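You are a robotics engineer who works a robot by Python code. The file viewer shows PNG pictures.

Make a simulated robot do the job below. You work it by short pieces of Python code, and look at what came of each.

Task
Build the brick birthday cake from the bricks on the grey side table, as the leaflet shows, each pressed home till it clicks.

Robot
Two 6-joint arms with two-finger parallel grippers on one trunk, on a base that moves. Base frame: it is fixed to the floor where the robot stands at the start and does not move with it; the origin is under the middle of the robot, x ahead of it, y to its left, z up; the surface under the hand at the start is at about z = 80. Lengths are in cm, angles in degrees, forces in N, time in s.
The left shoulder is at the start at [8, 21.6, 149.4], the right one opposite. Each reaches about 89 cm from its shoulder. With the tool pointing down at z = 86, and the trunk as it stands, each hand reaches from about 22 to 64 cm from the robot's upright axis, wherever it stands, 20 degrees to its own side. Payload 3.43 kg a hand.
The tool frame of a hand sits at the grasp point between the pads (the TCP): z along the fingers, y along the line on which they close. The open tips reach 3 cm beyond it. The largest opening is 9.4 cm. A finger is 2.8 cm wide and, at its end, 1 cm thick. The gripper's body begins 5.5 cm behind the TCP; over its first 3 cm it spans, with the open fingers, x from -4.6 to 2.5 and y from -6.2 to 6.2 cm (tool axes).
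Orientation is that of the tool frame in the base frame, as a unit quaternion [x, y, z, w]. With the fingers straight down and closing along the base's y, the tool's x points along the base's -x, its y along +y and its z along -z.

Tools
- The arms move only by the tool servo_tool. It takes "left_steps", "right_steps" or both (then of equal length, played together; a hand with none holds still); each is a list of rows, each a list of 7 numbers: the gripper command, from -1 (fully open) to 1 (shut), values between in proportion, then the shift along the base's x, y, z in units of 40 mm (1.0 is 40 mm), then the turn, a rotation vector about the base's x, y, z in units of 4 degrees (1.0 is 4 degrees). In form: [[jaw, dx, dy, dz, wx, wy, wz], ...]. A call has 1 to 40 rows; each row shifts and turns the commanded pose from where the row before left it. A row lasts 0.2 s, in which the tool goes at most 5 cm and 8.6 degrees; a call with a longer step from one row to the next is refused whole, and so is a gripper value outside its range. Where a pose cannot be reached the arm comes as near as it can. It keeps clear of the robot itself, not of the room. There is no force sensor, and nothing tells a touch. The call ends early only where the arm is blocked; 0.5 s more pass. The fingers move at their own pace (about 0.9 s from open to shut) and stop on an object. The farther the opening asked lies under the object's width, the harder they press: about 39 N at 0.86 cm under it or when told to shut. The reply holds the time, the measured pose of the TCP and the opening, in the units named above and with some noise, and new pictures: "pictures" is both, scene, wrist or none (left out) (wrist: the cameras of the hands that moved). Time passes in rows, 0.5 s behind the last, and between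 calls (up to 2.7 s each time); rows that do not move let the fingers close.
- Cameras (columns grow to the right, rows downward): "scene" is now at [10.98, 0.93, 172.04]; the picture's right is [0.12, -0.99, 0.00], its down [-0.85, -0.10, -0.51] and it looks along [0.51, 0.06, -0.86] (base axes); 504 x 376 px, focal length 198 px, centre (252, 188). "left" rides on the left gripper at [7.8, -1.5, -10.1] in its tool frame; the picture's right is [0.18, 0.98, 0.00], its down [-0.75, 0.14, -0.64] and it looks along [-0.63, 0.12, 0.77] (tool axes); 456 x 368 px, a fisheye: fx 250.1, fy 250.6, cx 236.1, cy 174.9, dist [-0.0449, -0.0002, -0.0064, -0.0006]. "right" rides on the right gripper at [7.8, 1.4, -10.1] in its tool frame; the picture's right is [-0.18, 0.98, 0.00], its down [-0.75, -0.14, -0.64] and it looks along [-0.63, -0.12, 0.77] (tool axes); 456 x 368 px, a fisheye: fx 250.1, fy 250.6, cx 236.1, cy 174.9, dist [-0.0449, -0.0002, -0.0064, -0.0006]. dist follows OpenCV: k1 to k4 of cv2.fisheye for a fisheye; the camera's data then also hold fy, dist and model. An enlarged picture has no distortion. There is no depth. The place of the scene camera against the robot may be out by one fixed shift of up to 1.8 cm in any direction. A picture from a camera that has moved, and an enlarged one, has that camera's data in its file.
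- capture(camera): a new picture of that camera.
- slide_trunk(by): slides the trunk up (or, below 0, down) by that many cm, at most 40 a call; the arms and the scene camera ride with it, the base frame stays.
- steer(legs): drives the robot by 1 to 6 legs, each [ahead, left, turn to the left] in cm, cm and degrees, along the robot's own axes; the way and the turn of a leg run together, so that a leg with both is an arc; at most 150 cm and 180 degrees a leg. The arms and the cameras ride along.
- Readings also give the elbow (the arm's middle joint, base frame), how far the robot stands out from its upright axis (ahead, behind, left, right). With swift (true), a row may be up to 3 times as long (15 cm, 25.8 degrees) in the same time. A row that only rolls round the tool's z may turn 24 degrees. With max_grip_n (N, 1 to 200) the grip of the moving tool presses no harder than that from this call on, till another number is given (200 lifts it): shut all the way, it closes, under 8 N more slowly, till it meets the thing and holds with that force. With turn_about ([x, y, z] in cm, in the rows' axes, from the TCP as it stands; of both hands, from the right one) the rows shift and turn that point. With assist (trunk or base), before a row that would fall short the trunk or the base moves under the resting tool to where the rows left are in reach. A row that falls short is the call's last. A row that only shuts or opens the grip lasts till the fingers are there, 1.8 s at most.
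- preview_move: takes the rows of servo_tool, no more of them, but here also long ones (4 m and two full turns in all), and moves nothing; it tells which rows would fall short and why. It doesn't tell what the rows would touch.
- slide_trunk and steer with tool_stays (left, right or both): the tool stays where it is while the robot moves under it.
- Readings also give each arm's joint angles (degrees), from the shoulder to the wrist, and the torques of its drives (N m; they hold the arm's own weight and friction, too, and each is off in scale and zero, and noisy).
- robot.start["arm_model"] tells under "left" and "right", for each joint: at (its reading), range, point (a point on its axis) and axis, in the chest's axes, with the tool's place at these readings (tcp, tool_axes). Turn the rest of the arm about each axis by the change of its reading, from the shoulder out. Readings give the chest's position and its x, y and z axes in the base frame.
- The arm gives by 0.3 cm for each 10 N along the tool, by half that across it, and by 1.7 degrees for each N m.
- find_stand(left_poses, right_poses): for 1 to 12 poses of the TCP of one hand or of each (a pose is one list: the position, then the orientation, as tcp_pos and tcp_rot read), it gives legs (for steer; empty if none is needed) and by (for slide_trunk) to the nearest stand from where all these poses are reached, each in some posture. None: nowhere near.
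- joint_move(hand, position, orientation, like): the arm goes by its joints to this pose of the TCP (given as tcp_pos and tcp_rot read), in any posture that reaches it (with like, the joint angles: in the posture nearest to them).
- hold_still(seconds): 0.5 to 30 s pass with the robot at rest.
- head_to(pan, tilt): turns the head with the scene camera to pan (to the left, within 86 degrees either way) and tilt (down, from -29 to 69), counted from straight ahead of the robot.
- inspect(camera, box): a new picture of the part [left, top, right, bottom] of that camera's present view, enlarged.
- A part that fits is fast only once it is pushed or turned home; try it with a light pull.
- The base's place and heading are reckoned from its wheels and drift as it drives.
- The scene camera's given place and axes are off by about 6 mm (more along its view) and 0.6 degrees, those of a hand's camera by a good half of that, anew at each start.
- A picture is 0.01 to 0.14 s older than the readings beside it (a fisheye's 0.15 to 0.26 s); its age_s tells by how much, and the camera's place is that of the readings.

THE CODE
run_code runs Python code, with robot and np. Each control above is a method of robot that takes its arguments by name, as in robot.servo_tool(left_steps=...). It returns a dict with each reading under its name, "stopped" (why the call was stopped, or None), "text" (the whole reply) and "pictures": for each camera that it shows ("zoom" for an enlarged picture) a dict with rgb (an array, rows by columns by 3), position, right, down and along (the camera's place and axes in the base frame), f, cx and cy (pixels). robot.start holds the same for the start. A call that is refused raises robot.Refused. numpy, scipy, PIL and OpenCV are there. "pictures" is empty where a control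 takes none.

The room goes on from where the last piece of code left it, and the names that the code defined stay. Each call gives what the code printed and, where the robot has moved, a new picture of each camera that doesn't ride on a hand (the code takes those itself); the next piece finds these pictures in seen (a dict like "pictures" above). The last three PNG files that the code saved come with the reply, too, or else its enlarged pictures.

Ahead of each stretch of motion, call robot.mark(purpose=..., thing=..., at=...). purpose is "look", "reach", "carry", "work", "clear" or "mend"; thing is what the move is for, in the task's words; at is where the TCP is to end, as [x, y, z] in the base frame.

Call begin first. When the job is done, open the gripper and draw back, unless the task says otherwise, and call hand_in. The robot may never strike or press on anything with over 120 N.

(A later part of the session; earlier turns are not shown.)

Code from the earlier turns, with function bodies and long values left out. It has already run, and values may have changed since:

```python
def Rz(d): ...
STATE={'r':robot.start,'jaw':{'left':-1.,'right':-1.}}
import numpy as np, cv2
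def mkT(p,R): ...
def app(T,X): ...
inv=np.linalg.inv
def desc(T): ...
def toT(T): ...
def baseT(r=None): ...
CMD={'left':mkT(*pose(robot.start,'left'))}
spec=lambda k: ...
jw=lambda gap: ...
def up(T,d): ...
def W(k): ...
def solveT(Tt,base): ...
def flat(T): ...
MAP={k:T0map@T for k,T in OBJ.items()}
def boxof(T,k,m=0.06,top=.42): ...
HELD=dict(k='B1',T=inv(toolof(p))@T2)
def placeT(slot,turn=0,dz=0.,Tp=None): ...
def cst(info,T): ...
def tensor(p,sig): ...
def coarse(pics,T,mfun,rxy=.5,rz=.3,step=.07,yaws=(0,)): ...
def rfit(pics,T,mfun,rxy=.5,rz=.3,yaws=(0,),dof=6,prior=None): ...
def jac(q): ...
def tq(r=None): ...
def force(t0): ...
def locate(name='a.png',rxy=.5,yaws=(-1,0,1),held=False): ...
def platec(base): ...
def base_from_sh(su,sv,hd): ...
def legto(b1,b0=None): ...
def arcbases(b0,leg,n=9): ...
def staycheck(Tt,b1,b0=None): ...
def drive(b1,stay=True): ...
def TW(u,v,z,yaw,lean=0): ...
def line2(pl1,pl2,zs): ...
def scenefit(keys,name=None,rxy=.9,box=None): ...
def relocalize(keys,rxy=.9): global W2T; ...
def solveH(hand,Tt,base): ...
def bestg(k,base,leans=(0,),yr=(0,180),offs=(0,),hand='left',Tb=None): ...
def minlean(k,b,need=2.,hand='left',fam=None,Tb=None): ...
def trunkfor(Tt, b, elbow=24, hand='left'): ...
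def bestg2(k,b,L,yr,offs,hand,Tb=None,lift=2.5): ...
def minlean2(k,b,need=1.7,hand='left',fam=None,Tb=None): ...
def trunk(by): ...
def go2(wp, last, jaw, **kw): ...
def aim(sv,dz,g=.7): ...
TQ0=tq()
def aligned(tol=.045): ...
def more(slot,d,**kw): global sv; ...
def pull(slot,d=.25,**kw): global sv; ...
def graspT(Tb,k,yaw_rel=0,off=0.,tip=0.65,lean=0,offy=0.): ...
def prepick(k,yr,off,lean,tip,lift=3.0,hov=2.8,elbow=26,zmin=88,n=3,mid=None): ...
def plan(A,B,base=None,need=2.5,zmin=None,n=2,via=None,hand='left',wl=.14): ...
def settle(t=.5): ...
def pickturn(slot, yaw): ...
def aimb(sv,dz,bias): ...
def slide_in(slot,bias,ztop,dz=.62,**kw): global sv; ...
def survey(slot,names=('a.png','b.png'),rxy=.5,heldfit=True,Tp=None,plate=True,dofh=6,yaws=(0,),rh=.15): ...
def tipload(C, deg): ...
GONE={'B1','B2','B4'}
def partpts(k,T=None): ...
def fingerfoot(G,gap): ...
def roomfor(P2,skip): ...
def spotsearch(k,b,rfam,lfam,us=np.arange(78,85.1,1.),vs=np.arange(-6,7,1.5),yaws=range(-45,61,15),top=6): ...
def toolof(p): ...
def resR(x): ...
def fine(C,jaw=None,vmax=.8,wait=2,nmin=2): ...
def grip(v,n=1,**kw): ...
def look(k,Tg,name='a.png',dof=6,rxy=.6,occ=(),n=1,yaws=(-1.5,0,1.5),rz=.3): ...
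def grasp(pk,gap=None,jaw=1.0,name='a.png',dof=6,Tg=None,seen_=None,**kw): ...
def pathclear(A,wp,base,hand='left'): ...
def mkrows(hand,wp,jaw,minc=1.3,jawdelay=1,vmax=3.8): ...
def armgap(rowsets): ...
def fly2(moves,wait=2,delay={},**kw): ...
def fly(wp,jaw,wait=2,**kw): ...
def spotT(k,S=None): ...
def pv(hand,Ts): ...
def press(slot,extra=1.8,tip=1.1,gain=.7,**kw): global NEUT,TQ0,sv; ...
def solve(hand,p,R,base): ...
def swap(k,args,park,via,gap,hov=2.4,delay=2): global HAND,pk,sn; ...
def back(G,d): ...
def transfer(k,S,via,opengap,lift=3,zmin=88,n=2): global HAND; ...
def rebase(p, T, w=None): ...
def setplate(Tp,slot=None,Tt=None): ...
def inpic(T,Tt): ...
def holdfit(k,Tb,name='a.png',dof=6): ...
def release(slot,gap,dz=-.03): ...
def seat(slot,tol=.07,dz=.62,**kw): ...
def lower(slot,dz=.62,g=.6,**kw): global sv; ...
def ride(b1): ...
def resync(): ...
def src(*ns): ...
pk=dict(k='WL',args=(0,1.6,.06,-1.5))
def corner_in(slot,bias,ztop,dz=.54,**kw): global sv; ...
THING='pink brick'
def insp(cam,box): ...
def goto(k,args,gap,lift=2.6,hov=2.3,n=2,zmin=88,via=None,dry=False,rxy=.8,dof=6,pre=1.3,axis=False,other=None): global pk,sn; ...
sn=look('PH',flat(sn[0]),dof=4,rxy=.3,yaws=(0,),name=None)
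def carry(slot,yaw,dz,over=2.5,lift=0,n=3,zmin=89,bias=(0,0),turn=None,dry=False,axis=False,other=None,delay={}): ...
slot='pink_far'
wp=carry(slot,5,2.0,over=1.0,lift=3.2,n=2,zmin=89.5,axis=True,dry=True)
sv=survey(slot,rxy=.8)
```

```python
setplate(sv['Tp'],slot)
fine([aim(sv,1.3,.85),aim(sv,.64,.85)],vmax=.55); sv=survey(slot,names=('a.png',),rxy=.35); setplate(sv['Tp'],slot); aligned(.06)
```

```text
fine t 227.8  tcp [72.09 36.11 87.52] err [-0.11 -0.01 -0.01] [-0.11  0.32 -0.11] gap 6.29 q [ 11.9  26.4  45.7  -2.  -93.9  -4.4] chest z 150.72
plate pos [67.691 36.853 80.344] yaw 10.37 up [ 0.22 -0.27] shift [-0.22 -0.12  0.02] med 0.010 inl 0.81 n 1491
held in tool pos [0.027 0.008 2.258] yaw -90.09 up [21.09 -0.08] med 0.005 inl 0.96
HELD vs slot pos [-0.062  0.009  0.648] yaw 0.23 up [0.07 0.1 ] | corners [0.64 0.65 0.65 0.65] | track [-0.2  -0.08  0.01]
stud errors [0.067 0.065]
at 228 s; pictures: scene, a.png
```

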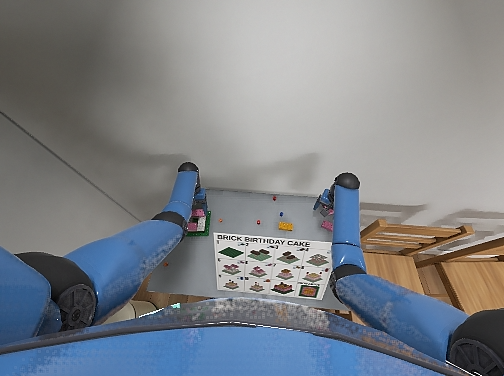

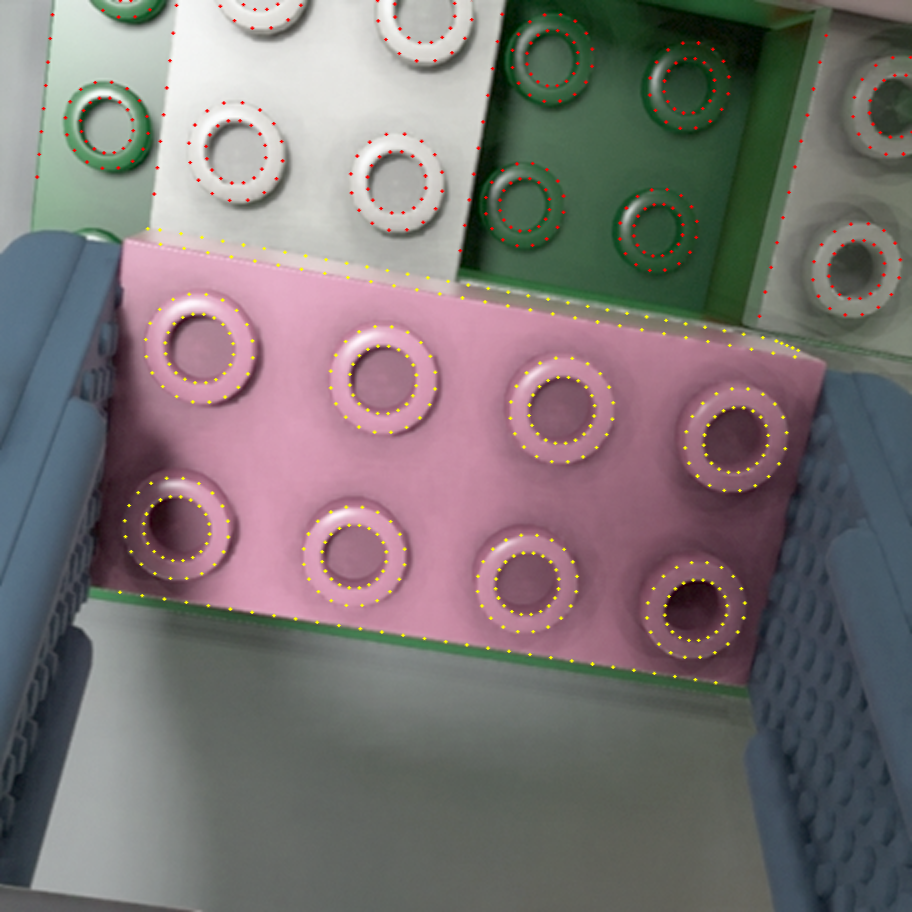

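```python
def press(slot,extra=1.8,tip=1.1,gain=.7,vmax=.42,**kw):
    global sv,NEUT,TQ0
    TQ0=tq(); H=spec(HELD['k'])[2]; e=app(sv['rel'],np.array([[0,0,-H]]))[0]; NEUT=up(CMD['left'],-(e[2]+H)); NEUT[:3,3]-=gain*sv['S'][:3,:3]@[e[0],e[1],0]
    robot.mark(purpose='work',thing=THING,at=list(NEUT[:3,3]))
    E=tipload(up(NEUT,-extra),tip) if tip else up(NEUT,-extra); E[:2,3]+=.35*extra*NEUT[:2,2]
    fine([up(NEUT,e[2]+H-.03),up(NEUT,.1),E],vmax=vmax,wait=1); print('force',force(TQ0))
    sv=survey(slot,names=('a.png',),rxy=.35,**kw)
press(slot,extra=1.8,gain=.6,tip=0)
```

```text
fine t 229.5  tcp [72.13 36.04 86.95] err [0.15 0.   1.87] [-0.24  0.3  -0.2 ] gap 6.29 q [ 11.9  29.4  38.7  -1.9 -90.1  -4.5] chest z 150.7
force [  6.5  -0.3 -42.5]
plate pos [67.798 36.787 80.366] yaw 10.55 up [ 0.28 -0.4 ] shift [-0.11 -0.13  0.05] med 0.009 inl 0.81 n 1475
held in tool pos [0.024 0.01  2.261] yaw -90.13 up [21.15 -0.07] med 0.005 inl 0.92
HELD vs slot pos [-0.004  0.01   0.037] yaw 0.05 up [-0.16 -0.03] | corners [0.05 0.04 0.03 0.03] | track [ 0.14 -0.13  1.87]
at 230 s; pictures: scene, a.png
```

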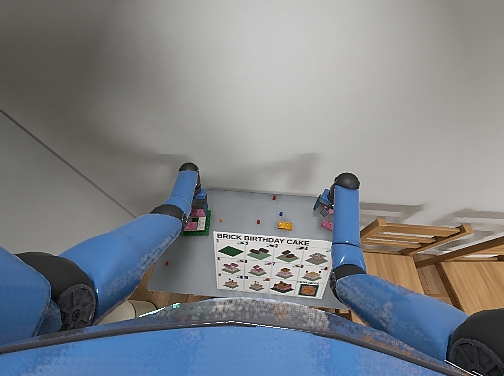

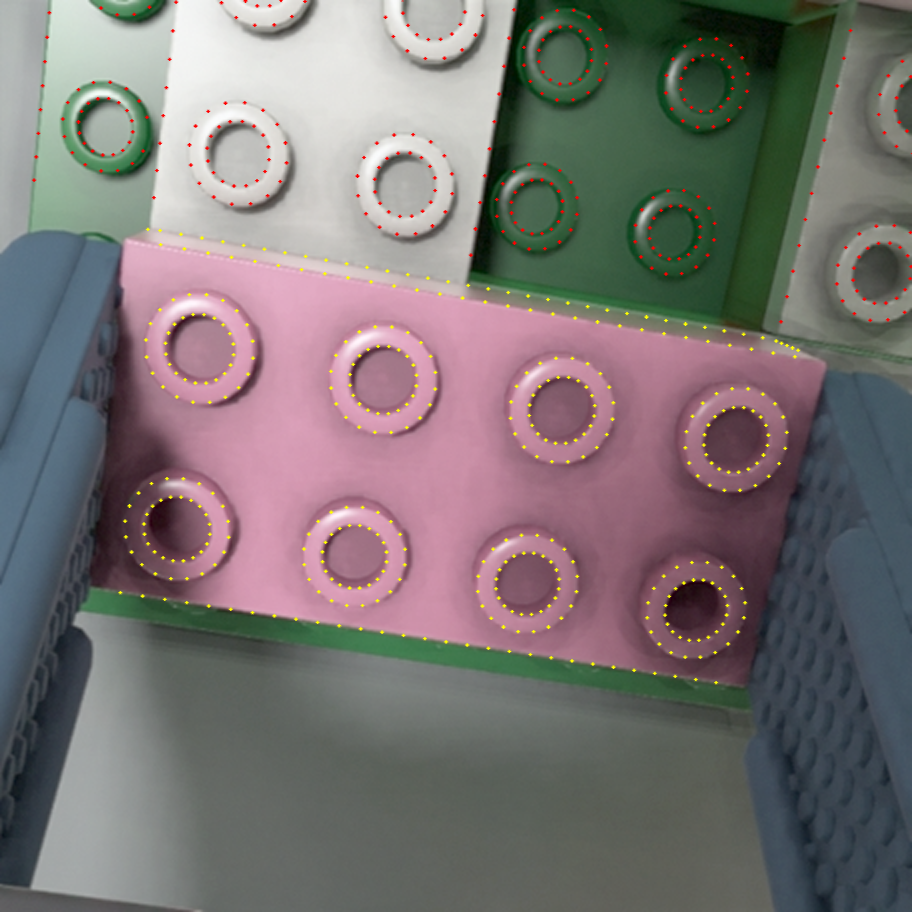

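```python
z0=sv['rel'][2,3]; pull(slot,d=.3)
assert abs(sv['rel'][2,3]-z0)<.05
release(slot,7.5)
```

```text
fine t 231.1  tcp [72.18 36.08 87.2 ] err [-0.02  0.    0.02] [-0.01  0.21 -0.25] gap 6.29 q [ 11.8  26.8  44.5  -1.9 -92.9  -4.3] chest z 150.65
force [-0.7  0.1  1.4]
plate pos [67.74  36.822 80.528] yaw 10.67 up [ 0.34 -0.44] shift [-0.17 -0.09  0.21] med 0.010 inl 0.81 n 1477
held in tool pos [0.027 0.011 2.255] yaw -90.07 up [21.16  0.04] med 0.005 inl 0.93
HELD vs slot pos [-0.006  0.007  0.041] yaw 0.03 up [-0.23 -0.14] | corners [0.06 0.05 0.03 0.02] | track [-0.14 -0.13 -0.07]
release t 232.2  tcp [72.18 35.93 86.87] err [-0.02 -0.15  0.02] [-0.1   0.2  -0.11] gap 7.46 q [ 11.8  27.1  43.2  -1.9 -92.   -4.3] chest z 150.65
plate pos [67.722 37.047 80.401] yaw 11.37 up [ 0.25 -0.23] shift [-0.19  0.13  0.09] med 0.010 inl 0.82 n 1579
at 232 s; pictures: scene, a.png
```

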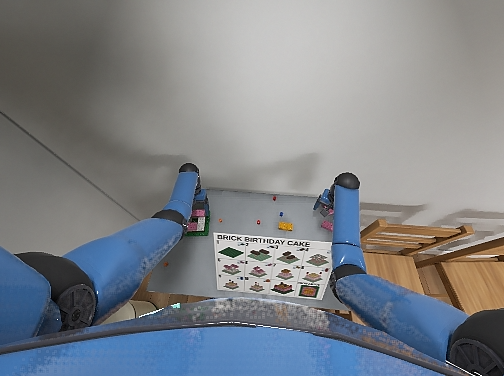

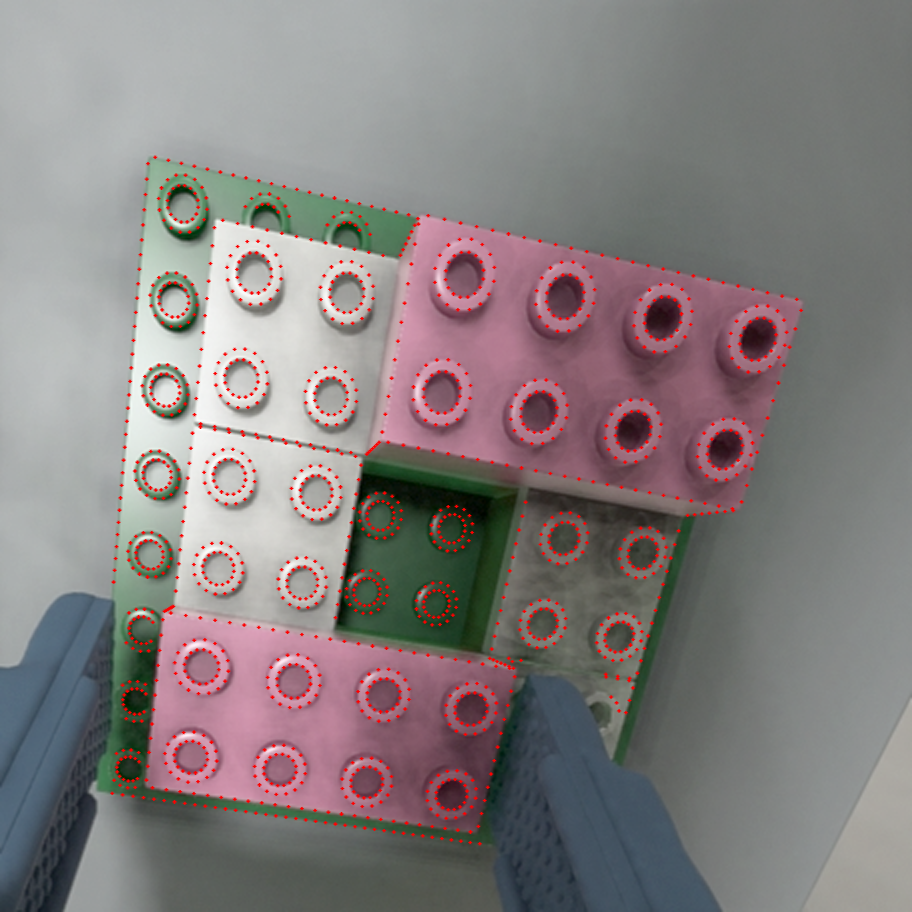

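```python
b=baseT(); print(b, toT(CMD['right'])[:3,3].round(1), STATE['jaw'])
for k,yr,Ls in(('PB',90,(-11,-13,-15)),('PB',0,(-10,10,20)),('PB',180,(-10,10,20)),('PA',0,(8,10,12))):
    for L in Ls:
        G=graspT(MAP[k],k,yr,0,.4,L); print(k,yr,L,[ (None if x[0] is None else x[0].round(0),round(x[1],1),round(x[2],1)) for x in (solveH('right',G,b),solveH('right',back(G,2.6),b))])
for off in(1.6,-1.6):
    print('PB off',off); spotsearch('PB',b,(270,0,-13,7.6),(0,off,0,4.6),us=np.arange(77,84.1,1.),vs=np.arange(-3,7,1.5),yaws=range(-30,91,15),top=4)
    print('PA off',off); spotsearch('PA',b,(0,0,10,4.6),(0,off,0,4.6),us=np.arange(77,84.1,1.),vs=np.arange(-3,7,1.5),yaws=range(-30,46,15),top=4)
```

```text
[np.float64(25.993581071547226), np.float64(0.27026931695538686), np.float64(-1.3917921181244584), np.float64(150.61051249766567)] [ 76.1 -27.5  94. ] {'left': -0.5957446808510638, 'right': -0.6170212765957446}
PB 90 -11 [(array([ 14.,  25.,  42.,   1., -78.,   7.]), np.float64(24.5), np.float64(1.5)), (array([ 15.,  23.,  51.,   1., -85.,   7.]), np.float64(30.5), np.float64(1.8))]
PB 90 -13 [(array([ 15.,  27.,  38.,   2., -78.,   7.]), np.float64(19.9), np.float64(2.4)), (array([ 15.,  25.,  47.,   2., -85.,   7.]), np.float64(28.7), np.float64(2.5))]
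PB 90 -15 [(array([ 15.,  30.,  32.,   2., -77.,   6.]), np.float64(14.1), np.float64(3.6)), (array([ 15.,  28.,  42.,   2., -85.,   7.]), np.float64(24.0), np.float64(3.4))]
PB 0 -10 [(array([ 19.,  14.,  60.,  10., -73.,  90.]), np.float64(41.6), np.float64(0.5)), (array([ 20.,  12.,  67.,  10., -79.,  90.]), np.float64(36.2), np.float64(1.1))]
PB 0 10 [(array([  8.,  16.,  56., -10., -75., 106.]), np.float64(38.2), np.float64(-1.3)), (array([  8.,  14.,  64., -10., -81., 106.]), np.float64(34.3), np.float64(-0.6))]
PB 0 20 [(array([  3.,  19.,  50., -19., -76., 115.]), np.float64(31.6), np.float64(-0.8)), (array([  2.,  18.,  57., -19., -82., 114.]), np.float64(32.8), np.float64(-0.3))]
PB 180 -10 [(array([  8.,  16.,  56., -10., -75., -74.]), np.float64(38.2), np.float64(-1.3)), (array([  8.,  14.,  64., -10., -81., -74.]), np.float64(34.3), np.float64(-0.6))]
PB 180 10 [(array([ 19.,  14.,  60.,  10., -73., -90.]), np.float64(41.6), np.float64(0.5)), (array([ 20.,  12.,  67.,  10., -79., -90.]), np.float64(36.2), np.float64(1.1))]
PB 180 20 [(array([ 25.,  15.,  57.,  21., -74., -99.]), np.float64(38.3), np.float64(2.7)), (array([ 26.,  13.,  64.,  20., -79., -98.]), np.float64(35.5), np.float64(3.4))]
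PA 0 8 [(array([ 14.,  34.,  27.,   6., -55., -43.]), np.float64(9.3), np.float64(1.7)), (array([ 14.,  27.,  44.,   6., -65., -42.]), np.float64(25.8), np.float64(2.0))]
PA 0 10 [(array([ 14.,  31.,  32.,   8., -55., -45.]), np.float64(13.7), np.float64(2.0)), (array([ 15.,  26.,  46.,   7., -65., -44.]), np.float64(28.4), np.float64(2.4))]
PA 0 12 [(array([ 15.,  29.,  35.,  10., -55., -46.]), np.float64(17.1), np.float64(2.3)), (array([ 16.,  24.,  49.,   9., -64., -45.]), np.float64(30.7), np.float64(2.2))]
PB off 1.6
(np.float64(2.7), np.float64(77.0), np.float64(-1.5), 30, array([2.7, 3. ]), np.float64(1.4))
(np.float64(2.5), np.float64(79.0), np.float64(4.5), -15, array([2.5, 3.5]), np.float64(2.4))
(np.float64(2.4), np.float64(78.0), np.float64(4.5), 0, array([2.8, 2.4]), np.float64(1.3))
(np.float64(2.2), np.float64(79.0), np.float64(6.0), -30, array([2.2, 3. ]), np.float64(3.5))
PA off 1.6
(np.float64(2.6), np.float64(80.0), np.float64(4.5), 45, array([2.9, 2.6]), np.float64(3.0))
(np.float64(2.4), np.float64(79.0), np.float64(6.0), 15, array([2.4, 2.8]), np.float64(2.9))
(np.float64(2.3), np.float64(79.0), np.float64(6.0), 30, array([2.3, 2.5]), np.float64(3.2))
(np.float64(2.2), np.float64(79.0), np.float64(6.0), 45, array([2.6, 2.2]), np.float64(3.3))
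PB off -1.6
(np.float64(2.7), np.float64(78.0), np.float64(-3.0), 30, array([3.4, 2.7]), np.float64(1.4))
(np.float64(2.6), np.float64(81.0), np.float64(3.0), -30, array([2.8, 2.6]), np.float64(2.6))
(np.float64(2.3), np.float64(81.0), np.float64(1.5), -30, array([2.3, 3.1]), np.float64(2.2))
(np.float64(1.8), np.float64(80.0), np.float64(3.0), -30, array([2. , 1.8]), np.float64(1.6))
PA off -1.6
(np.float64(2.9), np.float64(81.0), np.float64(3.0), 30, array([2.9, 3.1]), np.float64(3.5))
(np.float64(2.7), np.float64(81.0), np.float64(1.5), 0, array([2.7, 3.2]), np.float64(3.8))
(np.float64(2.5), np.float64(80.0), np.float64(0.0), -30, array([2.5, 2.6]), np.float64(2.5))
(np.float64(2.4), np.float64(81.0), np.float64(1.5), 15, array([2.4, 3.4]), np.float64(3.5))
at 232 s; pictures: none, as the robot has not moved
```

```python
HAND='right'; THING='pink brick'
print(desc(toT(CMD['right'])))
wp=goto('PB',(90,-.15,.35,-13),7.6,lift=0,hov=2.5,n=1,zmin=88,axis=True,dry=True)
print(solveH('right',toT(CMD['right']),baseT()))
```

```text
pos [ 76.119 -27.469  94.029] yaw 154.04 up [-0.02  0.07]
[array([ 77.7, -31.2,  92.8]), array([ 75.2, -33. ,  87.2]), array([ 75. , -32.8,  85.9])] (5, np.float64(20.3), np.float64(2.3)) every row is in reach
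at grasp (array([ 14.588,  26.97 ,  38.425,   1.659, -78.312,   6.737]), np.float64(20.42535122384629), np.float64(2.2352191351568793))
(array([  6.62 ,  12.014,  82.069,   0.068, -94.125,  17.957]), np.float64(20.875081185429337), np.float64(2.5153499504628476))
at 232 s; pictures: scene
```

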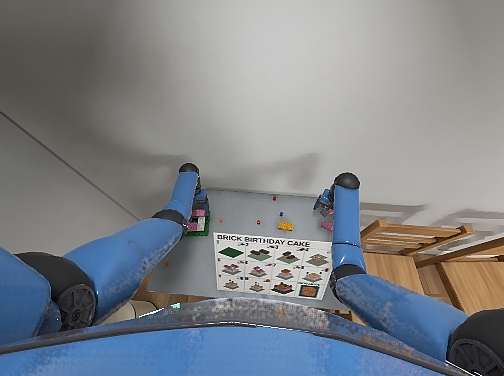

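```python
goto('PB',(90,-.15,.35,-13.5),7.6,lift=0,hov=2.5,n=1,zmin=88,axis=True,rxy=1.0,other={'left':([back(CMD['left'],3.6)],STATE['jaw']['left'])})
```

```text
[array([ 77.2, -31. ,  93. ]), array([ 75.3, -33. ,  87.2]), array([ 75. , -32.9,  85.9])] (5, np.float64(19.7), np.float64(2.5)) every row is in reach
at grasp (array([ 14.619,  27.664,  37.147,   1.715, -78.227,   6.679]), np.float64(19.147498968101786), np.float64(2.4901330472653775))
right 6 rows, minclear 2.5
left 3 rows, minclear 2.6
arm gap 31.1
right t 233.9  tcp [ 77.46 -26.49  85.99] err [-0.22 -0.15  0.06] [ 0.11 -0.26  0.16] gap 7.68 q [ 14.9  24.8  47.1   1.7 -85.    6.4] chest z 150.65
left t 233.9  tcp [73.36 36.21 90.24] err [-0.15 -0.09  0.04] [-0.3   0.18  0.04] gap 7.46 q [ 11.7  26.8  50.2  -1.8 -98.7  -4.5] chest z 150.65
PB pos [ 76.414 -26.107  81.766] yaw -108.75 up [-0.18  0.21] | shift [-0.15 -0.14  0.12] med 0.004 inl 0.98 n 458
rel to tool pos [0.214 0.022 4.481] yaw -89.66 up [13.39  0.16]
at 234 s; pictures: scene, a.png
```

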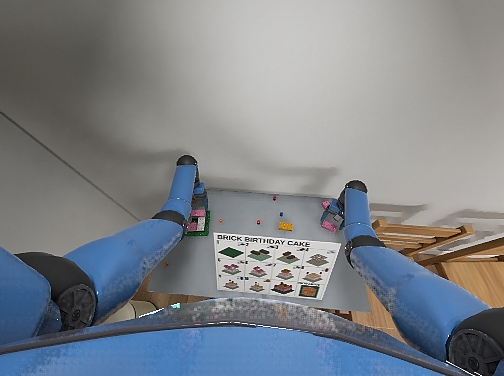

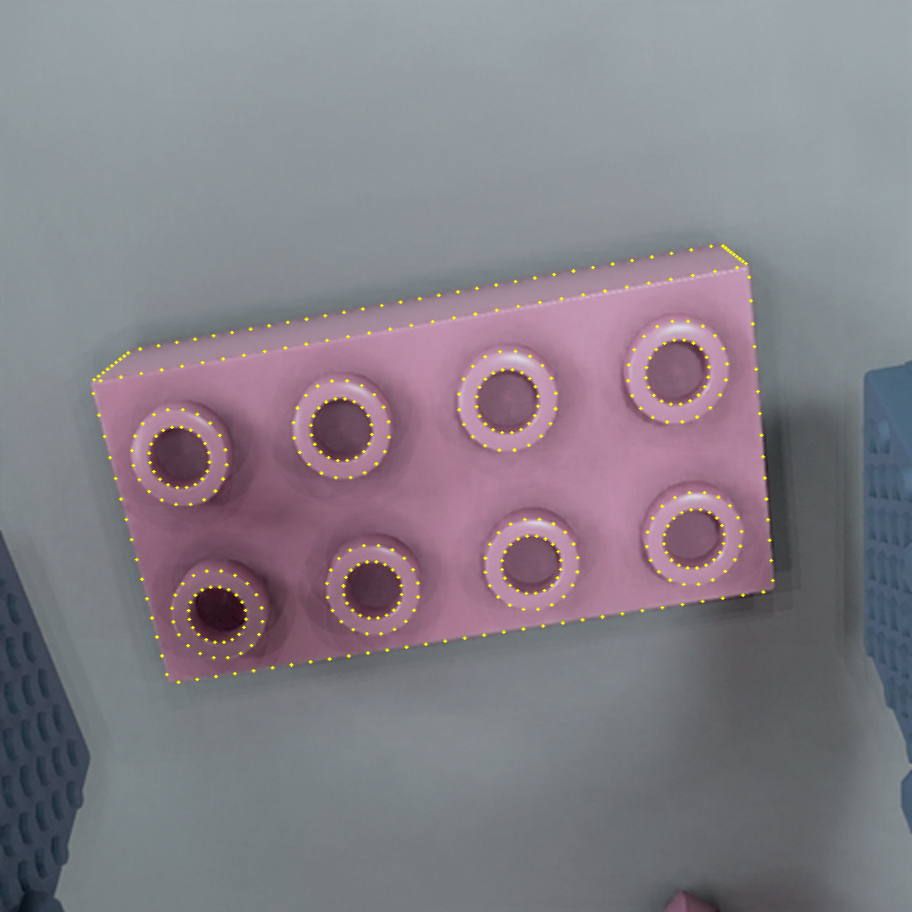

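```python
pk['args']=(90,0,.35,-13.5)
Th=grasp(pk,seen_=sn)
S=mkT([79,4.5,0],Rz(-15+180))
Th0=CMD['right']@HELD['T']; rel=inv(CMD['right'])@flat(Th0); Gs=spotT('PB',S)@inv(rel); Gs[2,3]=CMD['right'][2,3]
print(desc(toT(Gs)),solveH('right',toT(Gs),baseT()))
L=back(CMD['right'],3)
for via in(None,):
    wp=[L]+plan(L,up(Gs,3.2),hand='right',via=via,zmin=88,n=4); print(pathclear(CMD['right'],wp,baseT(),'right'))
    for T in wp: print(desc(toT(T)),(toT(T)@HELD['T'])[:3,3].round(1),solveH('right',toT(T),baseT()))
```

```text
to go [-0.46  0.17 -2.46]
fine t 234.9  tcp [ 77.14 -26.25  83.53] err [-0.08 -0.09  0.06] [ 0.01  0.24 -0.15] gap 7.68 q [ 14.8  27.5  37.5   1.7 -78.5   6.9] chest z 150.65
grip t 236.3  tcp [ 77.08 -26.13  83.55] err [-0.14  0.03  0.08] [ 0.01  0.24 -0.15] gap 6.28 q [ 14.8  27.4  37.5   1.7 -78.5   6.9] chest z 150.65
PB pos [ 76.348 -25.963  81.772] yaw -108.65 up [-0.04 -0.07] | shift [ 0.07 -0.05  0.08] med 0.005 inl 0.95 n 425
in tool pos [ 0.231 -0.022  1.877] yaw -90.28 up [13.49 -0.17] gap 6.28 tips above underside 0.61
pos [78.847  3.855 83.433] yaw 74.76 up [ 3.52 12.9 ] (array([-26.537,  33.567,  26.352,  13.078, -51.825, 123.019]), np.float64(8.351567311269775), np.float64(3.584586339269226))
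(14, np.float64(24.8), np.float64(2.4))
pos [ 75.21  -32.933  86.35 ] yaw 156.49 up [-12.27   5.34] [ 74.6 -32.7  84.6] (array([ 14.762,  25.463,  46.752,   1.715, -85.623,   7.026]), np.float64(28.751818038522806), np.float64(2.681944873452065))
pos [ 77.68  -25.689  87.997] yaw 140.07 up [-10.77   8.61] [ 77.1 -25.3  86.2] (array([  7.235,  25.242,  50.246,   6.924, -87.631,  30.243]), np.float64(27.36851054925208), np.float64(2.837554205131222))
pos [ 78.745 -18.062  88.   ] yaw 123.67 up [-8.03 11.06] [ 78.3 -17.5  86.2] (array([ -0.749,  24.145,  52.048,  11.085, -84.646,  53.772]), np.float64(30.35427613282087), np.float64(2.533415359062027))
pos [ 79.697 -10.438  88.   ] yaw 107.29 up [-4.66 12.61] [79.5 -9.8 86.2] (array([ -9.153,  24.564,  51.411,  13.479, -79.283,  77.495]), np.float64(33.41071361072273), np.float64(2.6125853161223107))
pos [80.579 -2.817 87.997] yaw 90.93 up [-0.95 13.12] [80.5 -2.2 86.2] (array([-17.79 ,  27.291,  46.967,  13.658, -71.895, 101.39 ]), np.float64(28.96709146177819), np.float64(3.3503674060911655))
pos [78.847  3.855 86.633] yaw 74.76 up [ 3.52 12.9 ] [79.   4.5 84.9] (array([-26.537,  26.987,  44.772,  11.476, -63.398, 125.994]), np.float64(26.77152043202085), np.float64(2.391241780200291))
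at 237 s; pictures: scene, a.png
```

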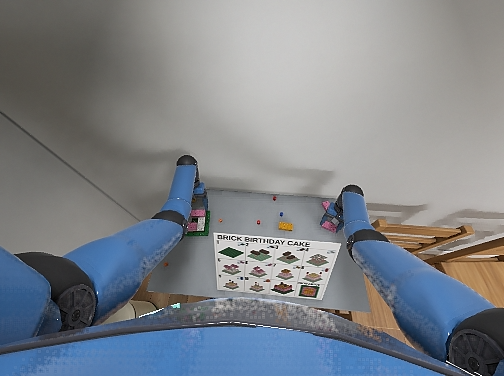

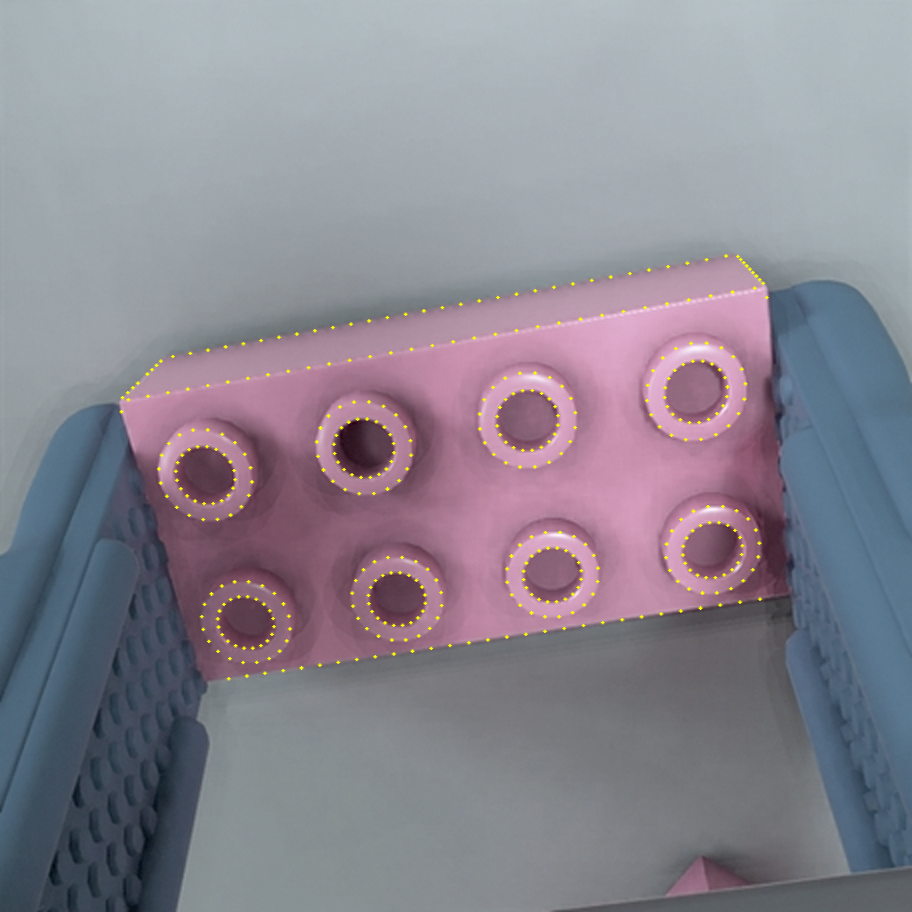

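```python
transfer('PB',S,None,7.5,lift=3,zmin=88,n=4)
print(desc(MAP['PB']))
```

```text
[array([ 75.2, -32.9,  86.4]), array([ 77.7, -25.7,  88. ]), array([ 78.7, -18.1,  88. ]), array([ 79.7, -10.4,  88. ]), array([80.6, -2.8, 88. ]), array([78.8,  3.9, 86.6])] (array([-26.537,  33.567,  26.352,  13.078, -51.825, 123.019]), np.float64(8.351567311269775), np.float64(3.584586339269226))
right 15 rows, minclear 2.5
arm gap 13.9
right t 240.3  tcp [78.38 10.46 84.04] err [-0.07 -0.12  0.12] [ 0.17 -0.24 -0.07] gap 6.28 q [-26.6  30.8  32.6  12.4 -55.  124.1] chest z 150.65
PB pos [78.457 11.187 82.202] yaw 169.53 up [-0.28 -0.41] | shift [ 0.   -0.02 -0.01] med 0.005 inl 0.97 n 426
still in tool pos [ 0.211 -0.017  1.883] yaw -90.17 up [13.05  0.01]
fine t 241.3  tcp [78.35 10.45 83.46] err [-0.1  -0.13 -0.01] [ 0.17 -0.24 -0.07] gap 6.28 q [-26.6  32.5  28.5  12.8 -52.6 123.4] chest z 150.65
grip t 242.1  tcp [78.38 10.46 83.42] err [-0.07 -0.12 -0.05] [ 0.17 -0.24 -0.07] gap 7.44 q [-26.6  32.7  27.9  12.9 -52.3 123.3] chest z 150.65
pos [78.9    4.464 81.606] yaw 164.77 up [0. 0.]
at 242 s; pictures: scene, b.png
```

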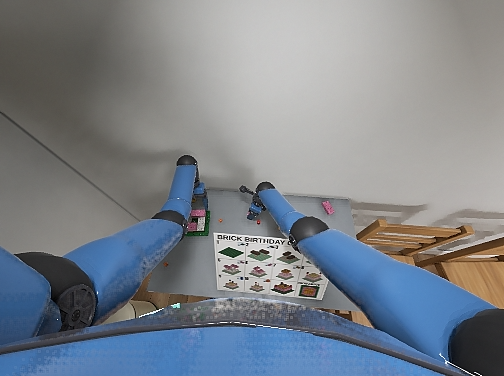

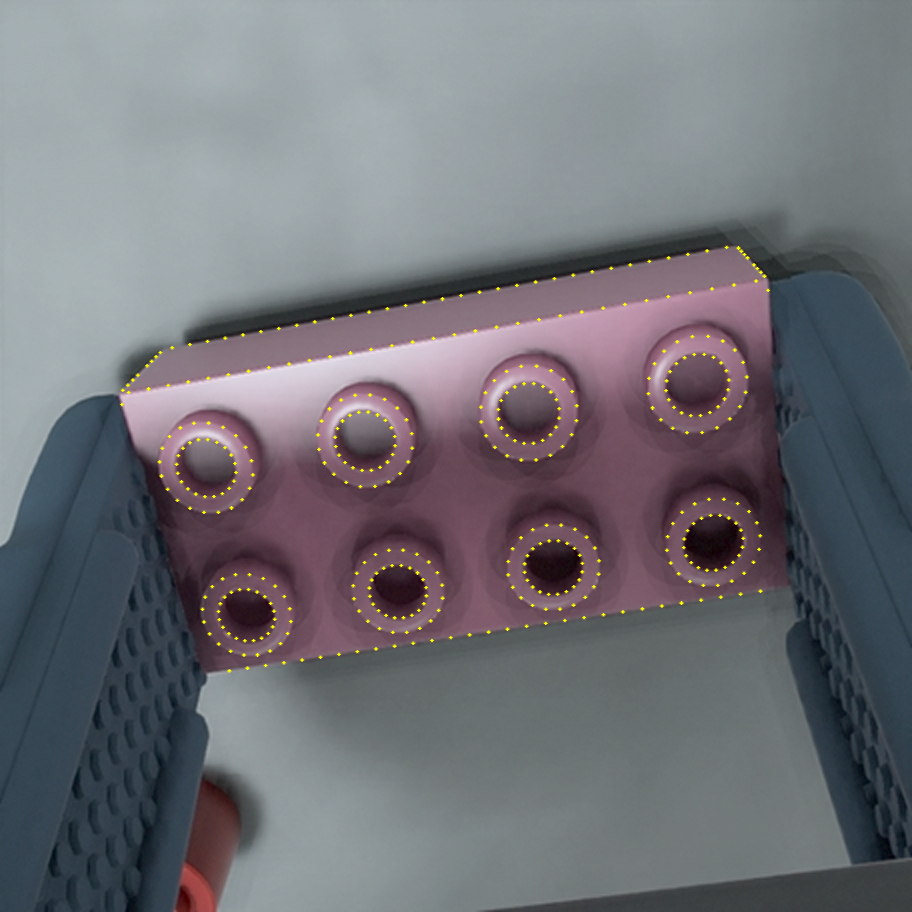

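```python
argsA=(0,0,.3,11); GA=graspT(W('PA'),'PA',*argsA)
L=back(CMD['right'],3); wr=[L]+plan(L,back(GA,3.8),hand='right',zmin=88,n=4)+[back(GA,2.6)]
print(pathclear(CMD['right'],wr,baseT(),'right'),[toT(T)[:3,3].round(1) for T in wr],solveH('right',toT(GA),baseT()))
pk=dict(k='PB',args=(180,1.6,.5,0)); G=graspT(W('PB'),'PB',*pk['args']); print(solveT(toT(G),baseT()),solveT(toT(up(G,2.4)),baseT()))
wl=plan(CMD['left'],up(G,3.6),n=2,zmin=89)+[up(G,2.4)]; print(pathclear(CMD['left'],wl,baseT()),[toT(T)[:3,3].round(1) for T in wl])
for d in(2,4,6):
    rs={'right':mkrows('right',wr,jw(4.6)),'left':[[STATE['jaw']['left'],0,0,0,0,0,0]]*d+mkrows('left',wl,jw(4.6))}; n=max(map(len,rs.values())); rs={h_:x+[[x[-1][0],0,0,0,0,0,0]]*(n-len(x)) for h_,x in rs.items()}; print(d,armgap(rs))
```

```text
(21, np.float64(21.3), np.float64(2.1)) [array([78.7,  3.2, 86.4]), array([81. , -2.4, 88. ]), array([ 81.7, -11.2,  88.1]), array([ 82.4, -19.1,  88.1]), array([ 83.7, -29.1,  88. ]), array([ 82.5, -33.5,  87.1]), array([ 82.7, -33.4,  85.9])] (array([ 14.794,  30.197,  32.896,   8.763, -55.065, -45.43 ]), np.float64(14.89570178340226), np.float64(2.1415942559743883))
(array([-19.571,  33.979,  26.668,   0.008, -60.666,   5.727]), np.float64(8.668322456312623), np.float64(4.222474182714214)) (array([-19.571,  28.635,  41.361,   0.008, -70.015,   5.729]), np.float64(23.360709858670027), np.float64(3.4042210780648556))
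(9, np.float64(17.2), np.float64(2.6)) [array([77.5, 21.3, 89.6]), array([79. , 12.7, 89. ]), array([80.4,  4. , 87. ]), array([80.4,  4. , 85.8])]
right 21 rows, minclear 2.1
left 10 rows, minclear 2.6
2 7.397882832069453
right 21 rows, minclear 2.1
left 10 rows, minclear 2.6
4 12.919504454022233
right 21 rows, minclear 2.1
left 10 rows, minclear 2.6
6 14.463789966351843
at 242 s; pictures: none, as the robot has not moved
```

```python
robot.mark(purpose='reach',thing=THING,at=list(G[:3,3]))
fly2({'right':(wr,jw(4.6)),'left':(wl,jw(4.6))},delay={'left':9})
HAND='left'; sn=look('PB',W('PB'),rxy=.7); print('rel to tool',desc(inv(toolof(sn[2]))@sn[0]))
```

```text
right 21 rows, minclear 2.1
left 10 rows, minclear 2.6
arm gap 14.5
right t 246.9  tcp [ 85.31 -26.49  86.05] err [-0.1  -0.22  0.08] [-0.07  0.06  0.09] gap 4.56 q [ 15.4  24.7  47.6   8.  -64.4 -44.7] chest z 150.65
left t 246.9  tcp [80.11 10.72 85.88] err [ 0.08 -0.18  0.06] [0.14 0.22 0.26] gap 4.55 q [-19.8  28.8  41.3  -0.1 -70.3   6.3] chest z 150.65
PB pos [78.58  11.101 81.733] yaw 169.82 up [-0.06 -0.09] | shift [ 0.12 -0.09  0.09] med 0.006 inl 0.95 n 469
rel to tool pos [1.452 0.261 4.155] yaw 0.06 up [ 0.27 -0.01]
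at 247 s; pictures: scene, a.png
```

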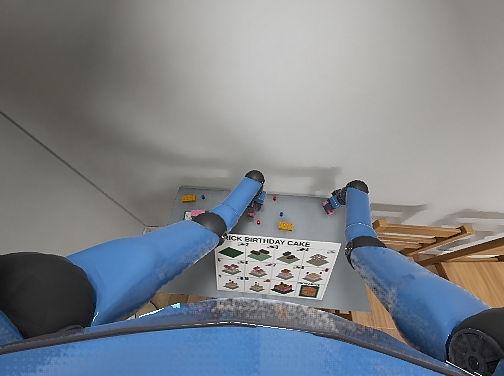

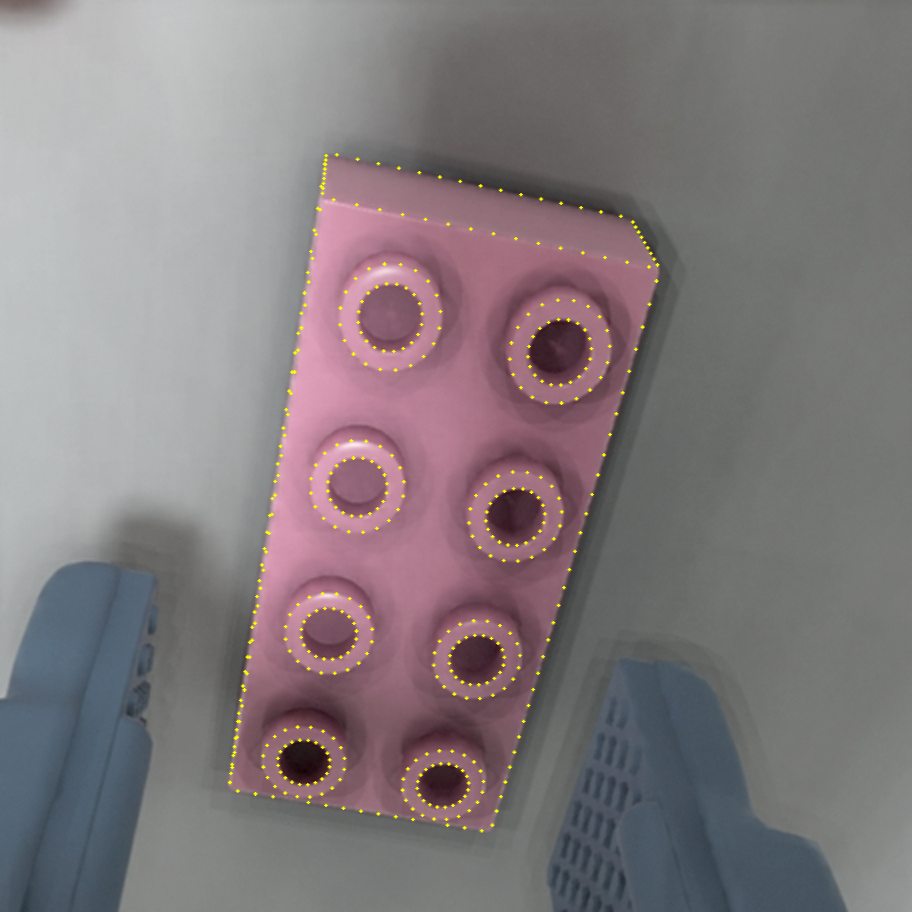

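```python
pk['args']=(180,1.58,.52,0)
Th=grasp(pk,seen_=sn)
```

```text
to go [ 0.15  0.24 -2.36]
fine t 247.9  tcp [80.1  10.85 83.41] err [-0.08 -0.28 -0.05] [ 0.13  0.22 -0.03] gap 4.55 q [-19.5  34.7  25.5  -0.1 -60.4   6. ] chest z 150.65
grip t 249.1  tcp [80.15 10.97 83.36] err [-0.03 -0.16 -0.1 ] [-0.34  0.03 -0.37] gap 3.1 q [-19.4  34.   26.8   0.3 -60.8   5.3] chest z 150.65
PB pos [78.536 11.028 81.637] yaw 169.06 up [-0.15 -0.22] | shift [0.02 0.01 0.03] med 0.005 inl 0.95 n 385
in tool pos [1.562 0.011 1.758] yaw 0.48 up [ 0.18 -0.53] gap 3.1 tips above underside 0.49
at 250 s; pictures: scene, a.png
```

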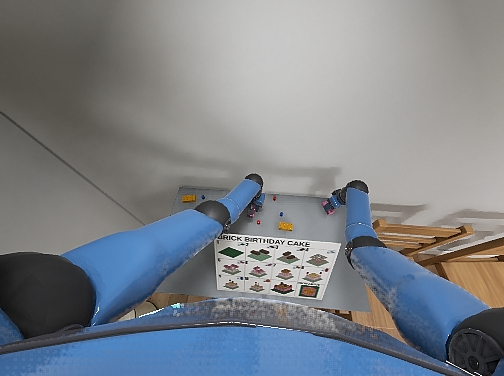

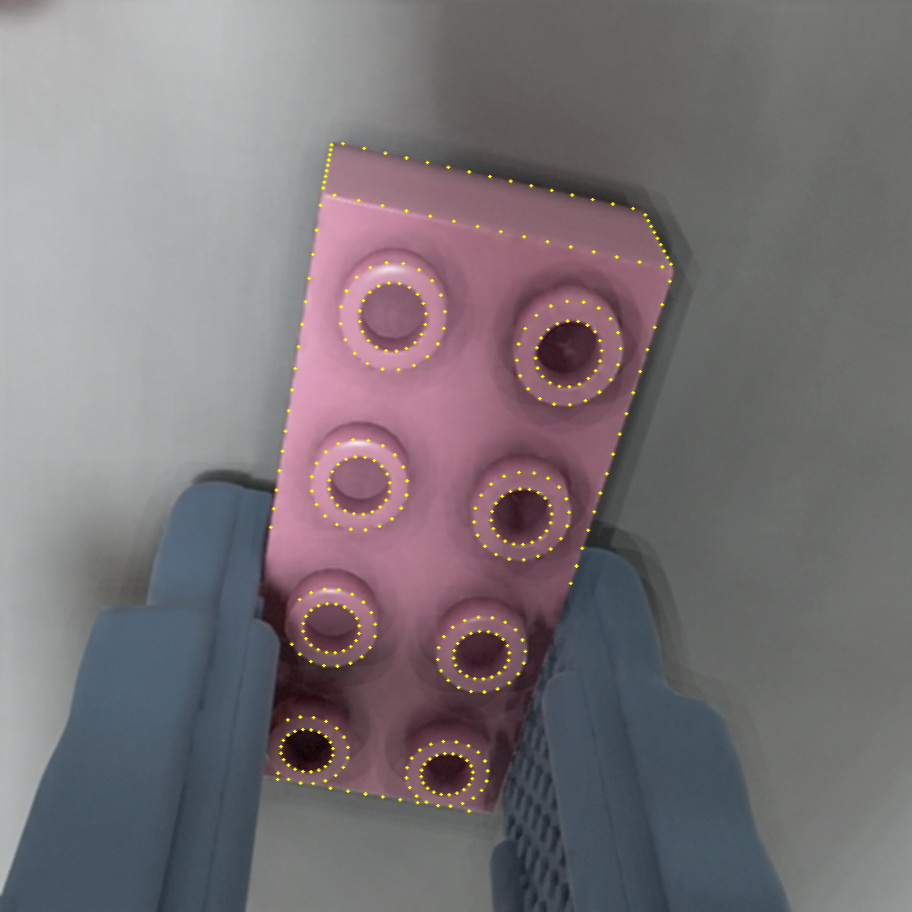

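```python
GONE.add('PB'); slot='pink_right'; bias=(-.2,-.2)
carry(slot,5,2.7,over=.6,lift=2.8,n=2,zmin=89.5,bias=bias)
sv=survey(slot,rxy=.8); print(sv['ok'])
```

```text
path (10, np.float64(20.0), np.float64(2.5)) [array([80.6,  4.3, 86.2]), array([81.4, 14. , 89.5]), array([77.2, 21.6, 90.3]), array([70.7, 27.9, 89.8]), array([70.7, 27.9, 89.2])] tool at plate [-0.23 -3.38  8.93]
left 11 rows, minclear 2.5
arm gap 26.1
left t 252.4  tcp [68.26 33.57 89.34] err [-0.07 -0.24  0.08] [-0.02 -0.01 -0.37] gap 3.1 q [ 11.2   2.2  85.9   0.5 -88.3  -3.2] chest z 150.65
plate pos [67.786 37.142 80.595] yaw 11.33 up [ 0.11 -0.04] shift [-0.11 -0.03  0.26] med 0.010 inl 0.84 n 1460
held in tool pos [1.561 0.004 1.751] yaw 0.44 up [ 0.17 -0.41] med 0.004 inl 0.98
HELD vs slot pos [0.251 0.308 2.668] yaw -0.35 up [ 0.06 -0.18] | corners [2.67 2.66 2.68 2.67] | track [-0.13 -0.16  0.22]
True
at 252 s; pictures: scene, a.png, b.png
```

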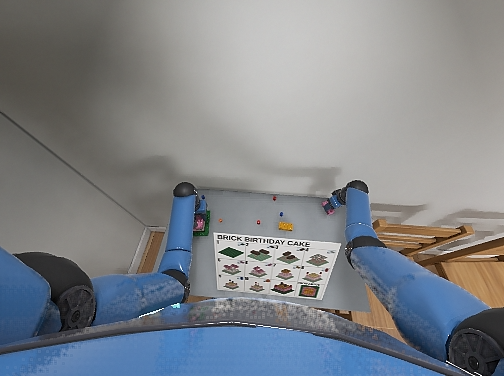

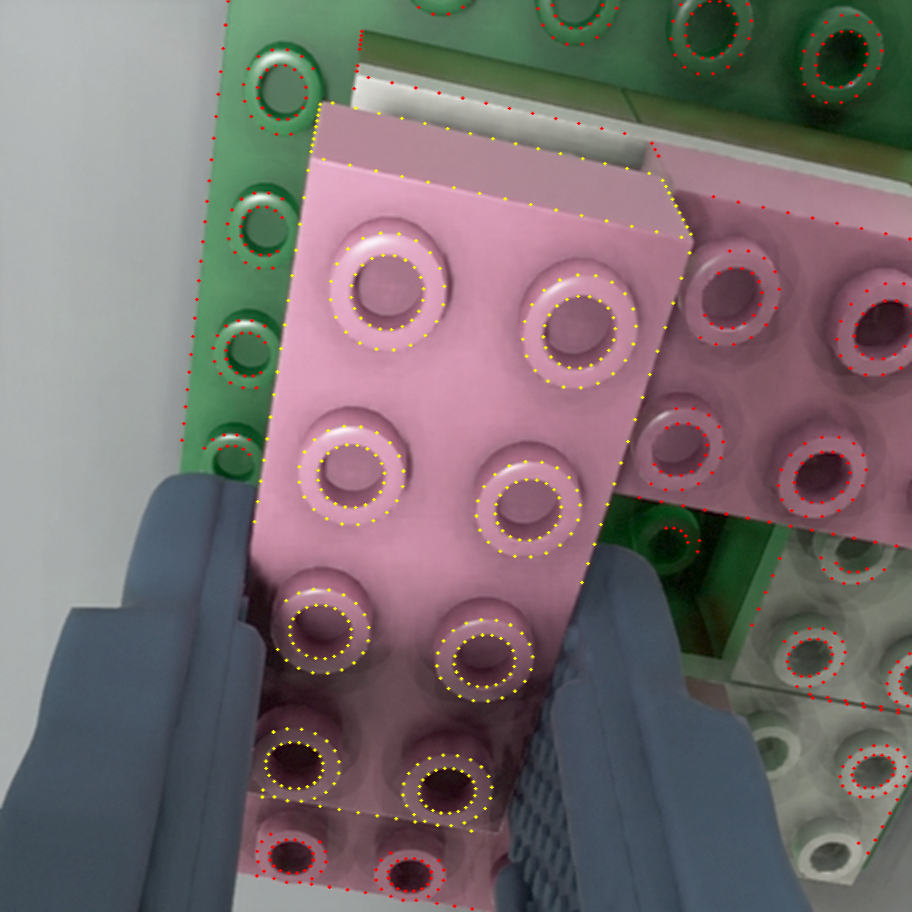

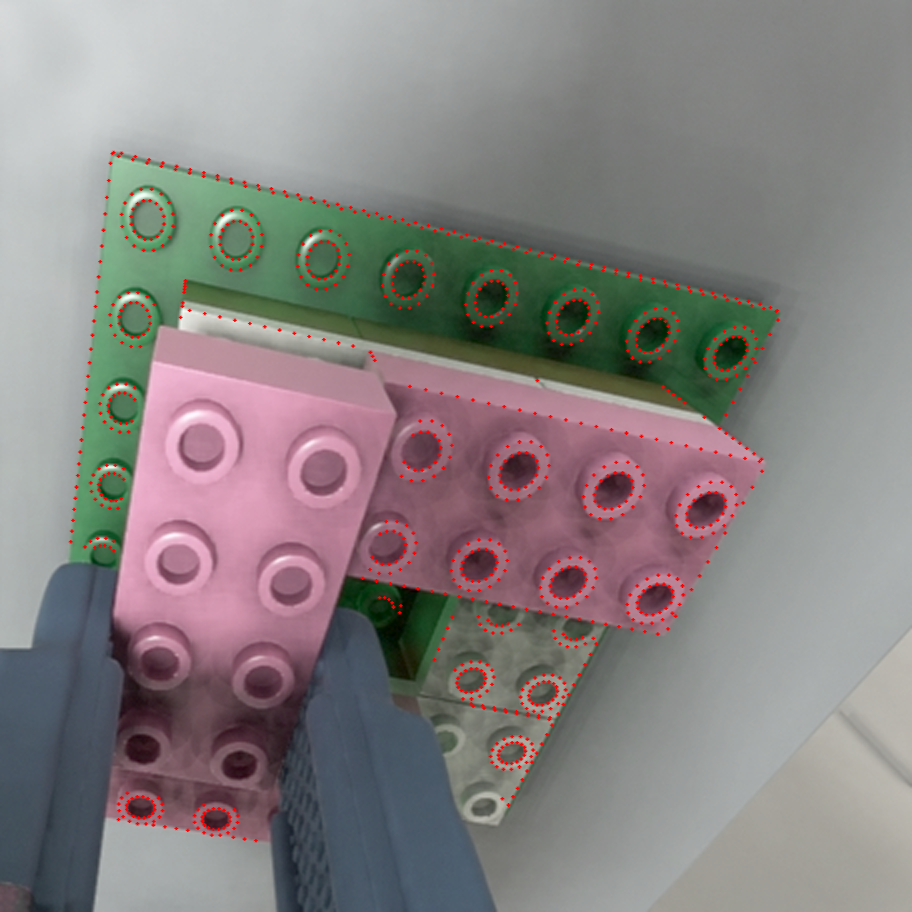

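```python
def corner_in(slot,bias,zin=1.7,dz=.58,rest=.1,**kw):
    global sv
    bias=np.array(bias)
    fine([aimb(sv,zin,bias),aimb(sv,zin-.15,rest*bias),aimb(sv,dz,rest*bias)],vmax=.5); sv=survey(slot,names=('a.png',),rxy=.35,**kw); assert sv['ok']; setplate(sv['Tp'],slot)
setplate(sv['Tp'],slot); corner_in(slot,(-.2,-.22),zin=1.72,dz=.6); aligned(.06)
```

```text
fine t 254.0  tcp [68.49 34.02 87.06] err [-0.01 -0.13 -0.14] [-0.24 -0.2  -0.5 ] gap 3.09 q [ 11.6   3.2  80.8   0.6 -84.2  -3.2] chest z 150.65
plate pos [67.968 36.955 80.423] yaw 11.41 up [0.   0.01] shift [ 0.05 -0.34  0.05] med 0.011 inl 0.81 n 1401
held in tool pos [1.56  0.002 1.756] yaw 0.44 up [ 0.19 -0.27] med 0.004 inl 0.97
HELD vs slot pos [0.056 0.001 0.544] yaw 0.08 up [ 0.1  -0.33] | corners [0.55 0.53 0.56 0.54] | track [ 0.   -0.32  0.01]
stud errors [0.055 0.054]
at 254 s; pictures: scene, a.png
```

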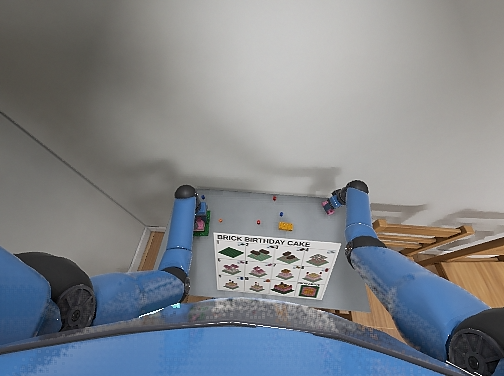

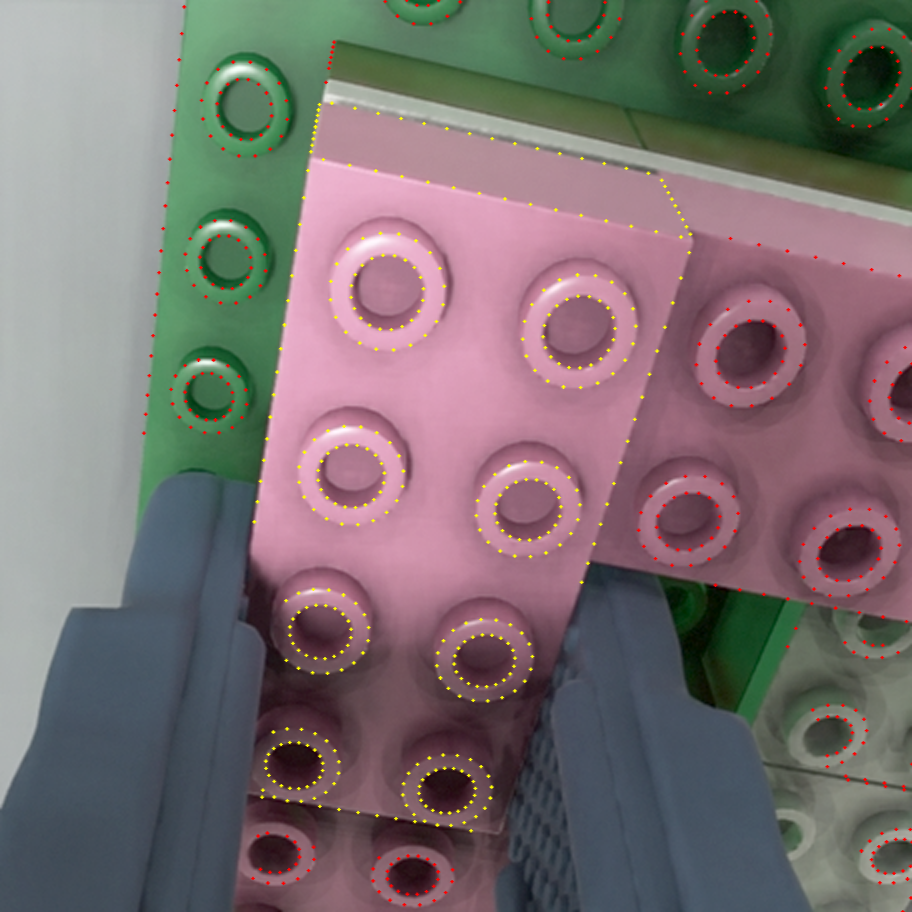

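```python
press(slot,extra=1.8,gain=.9,tip=1.1)
```

```text
fine t 255.7  tcp [68.49 33.88 86.68] err [ 0.02 -0.27  1.83] [-0.19  0.56 -0.5 ] gap 3.09 q [ 11.8   4.1  78.1   0.6 -82.3  -3.6] chest z 150.86
force [  8.9   1.7 -42.5]
plate pos [67.884 37.092 80.439] yaw 11.38 up [-0.1  -0.13] shift [-0.08 -0.18  0.02] med 0.011 inl 0.82 n 1327
held in tool pos [ 1.554 -0.001  1.749] yaw 0.34 up [ 0.06 -0.23] med 0.004 inl 0.99
HELD vs slot pos [ 0.002 -0.001  0.007] yaw -0.00 up [ 0.27 -0.32] | corners [ 0.   -0.02  0.03  0.01] | track [-0.03 -0.19  1.82]
at 256 s; pictures: scene, a.png
```

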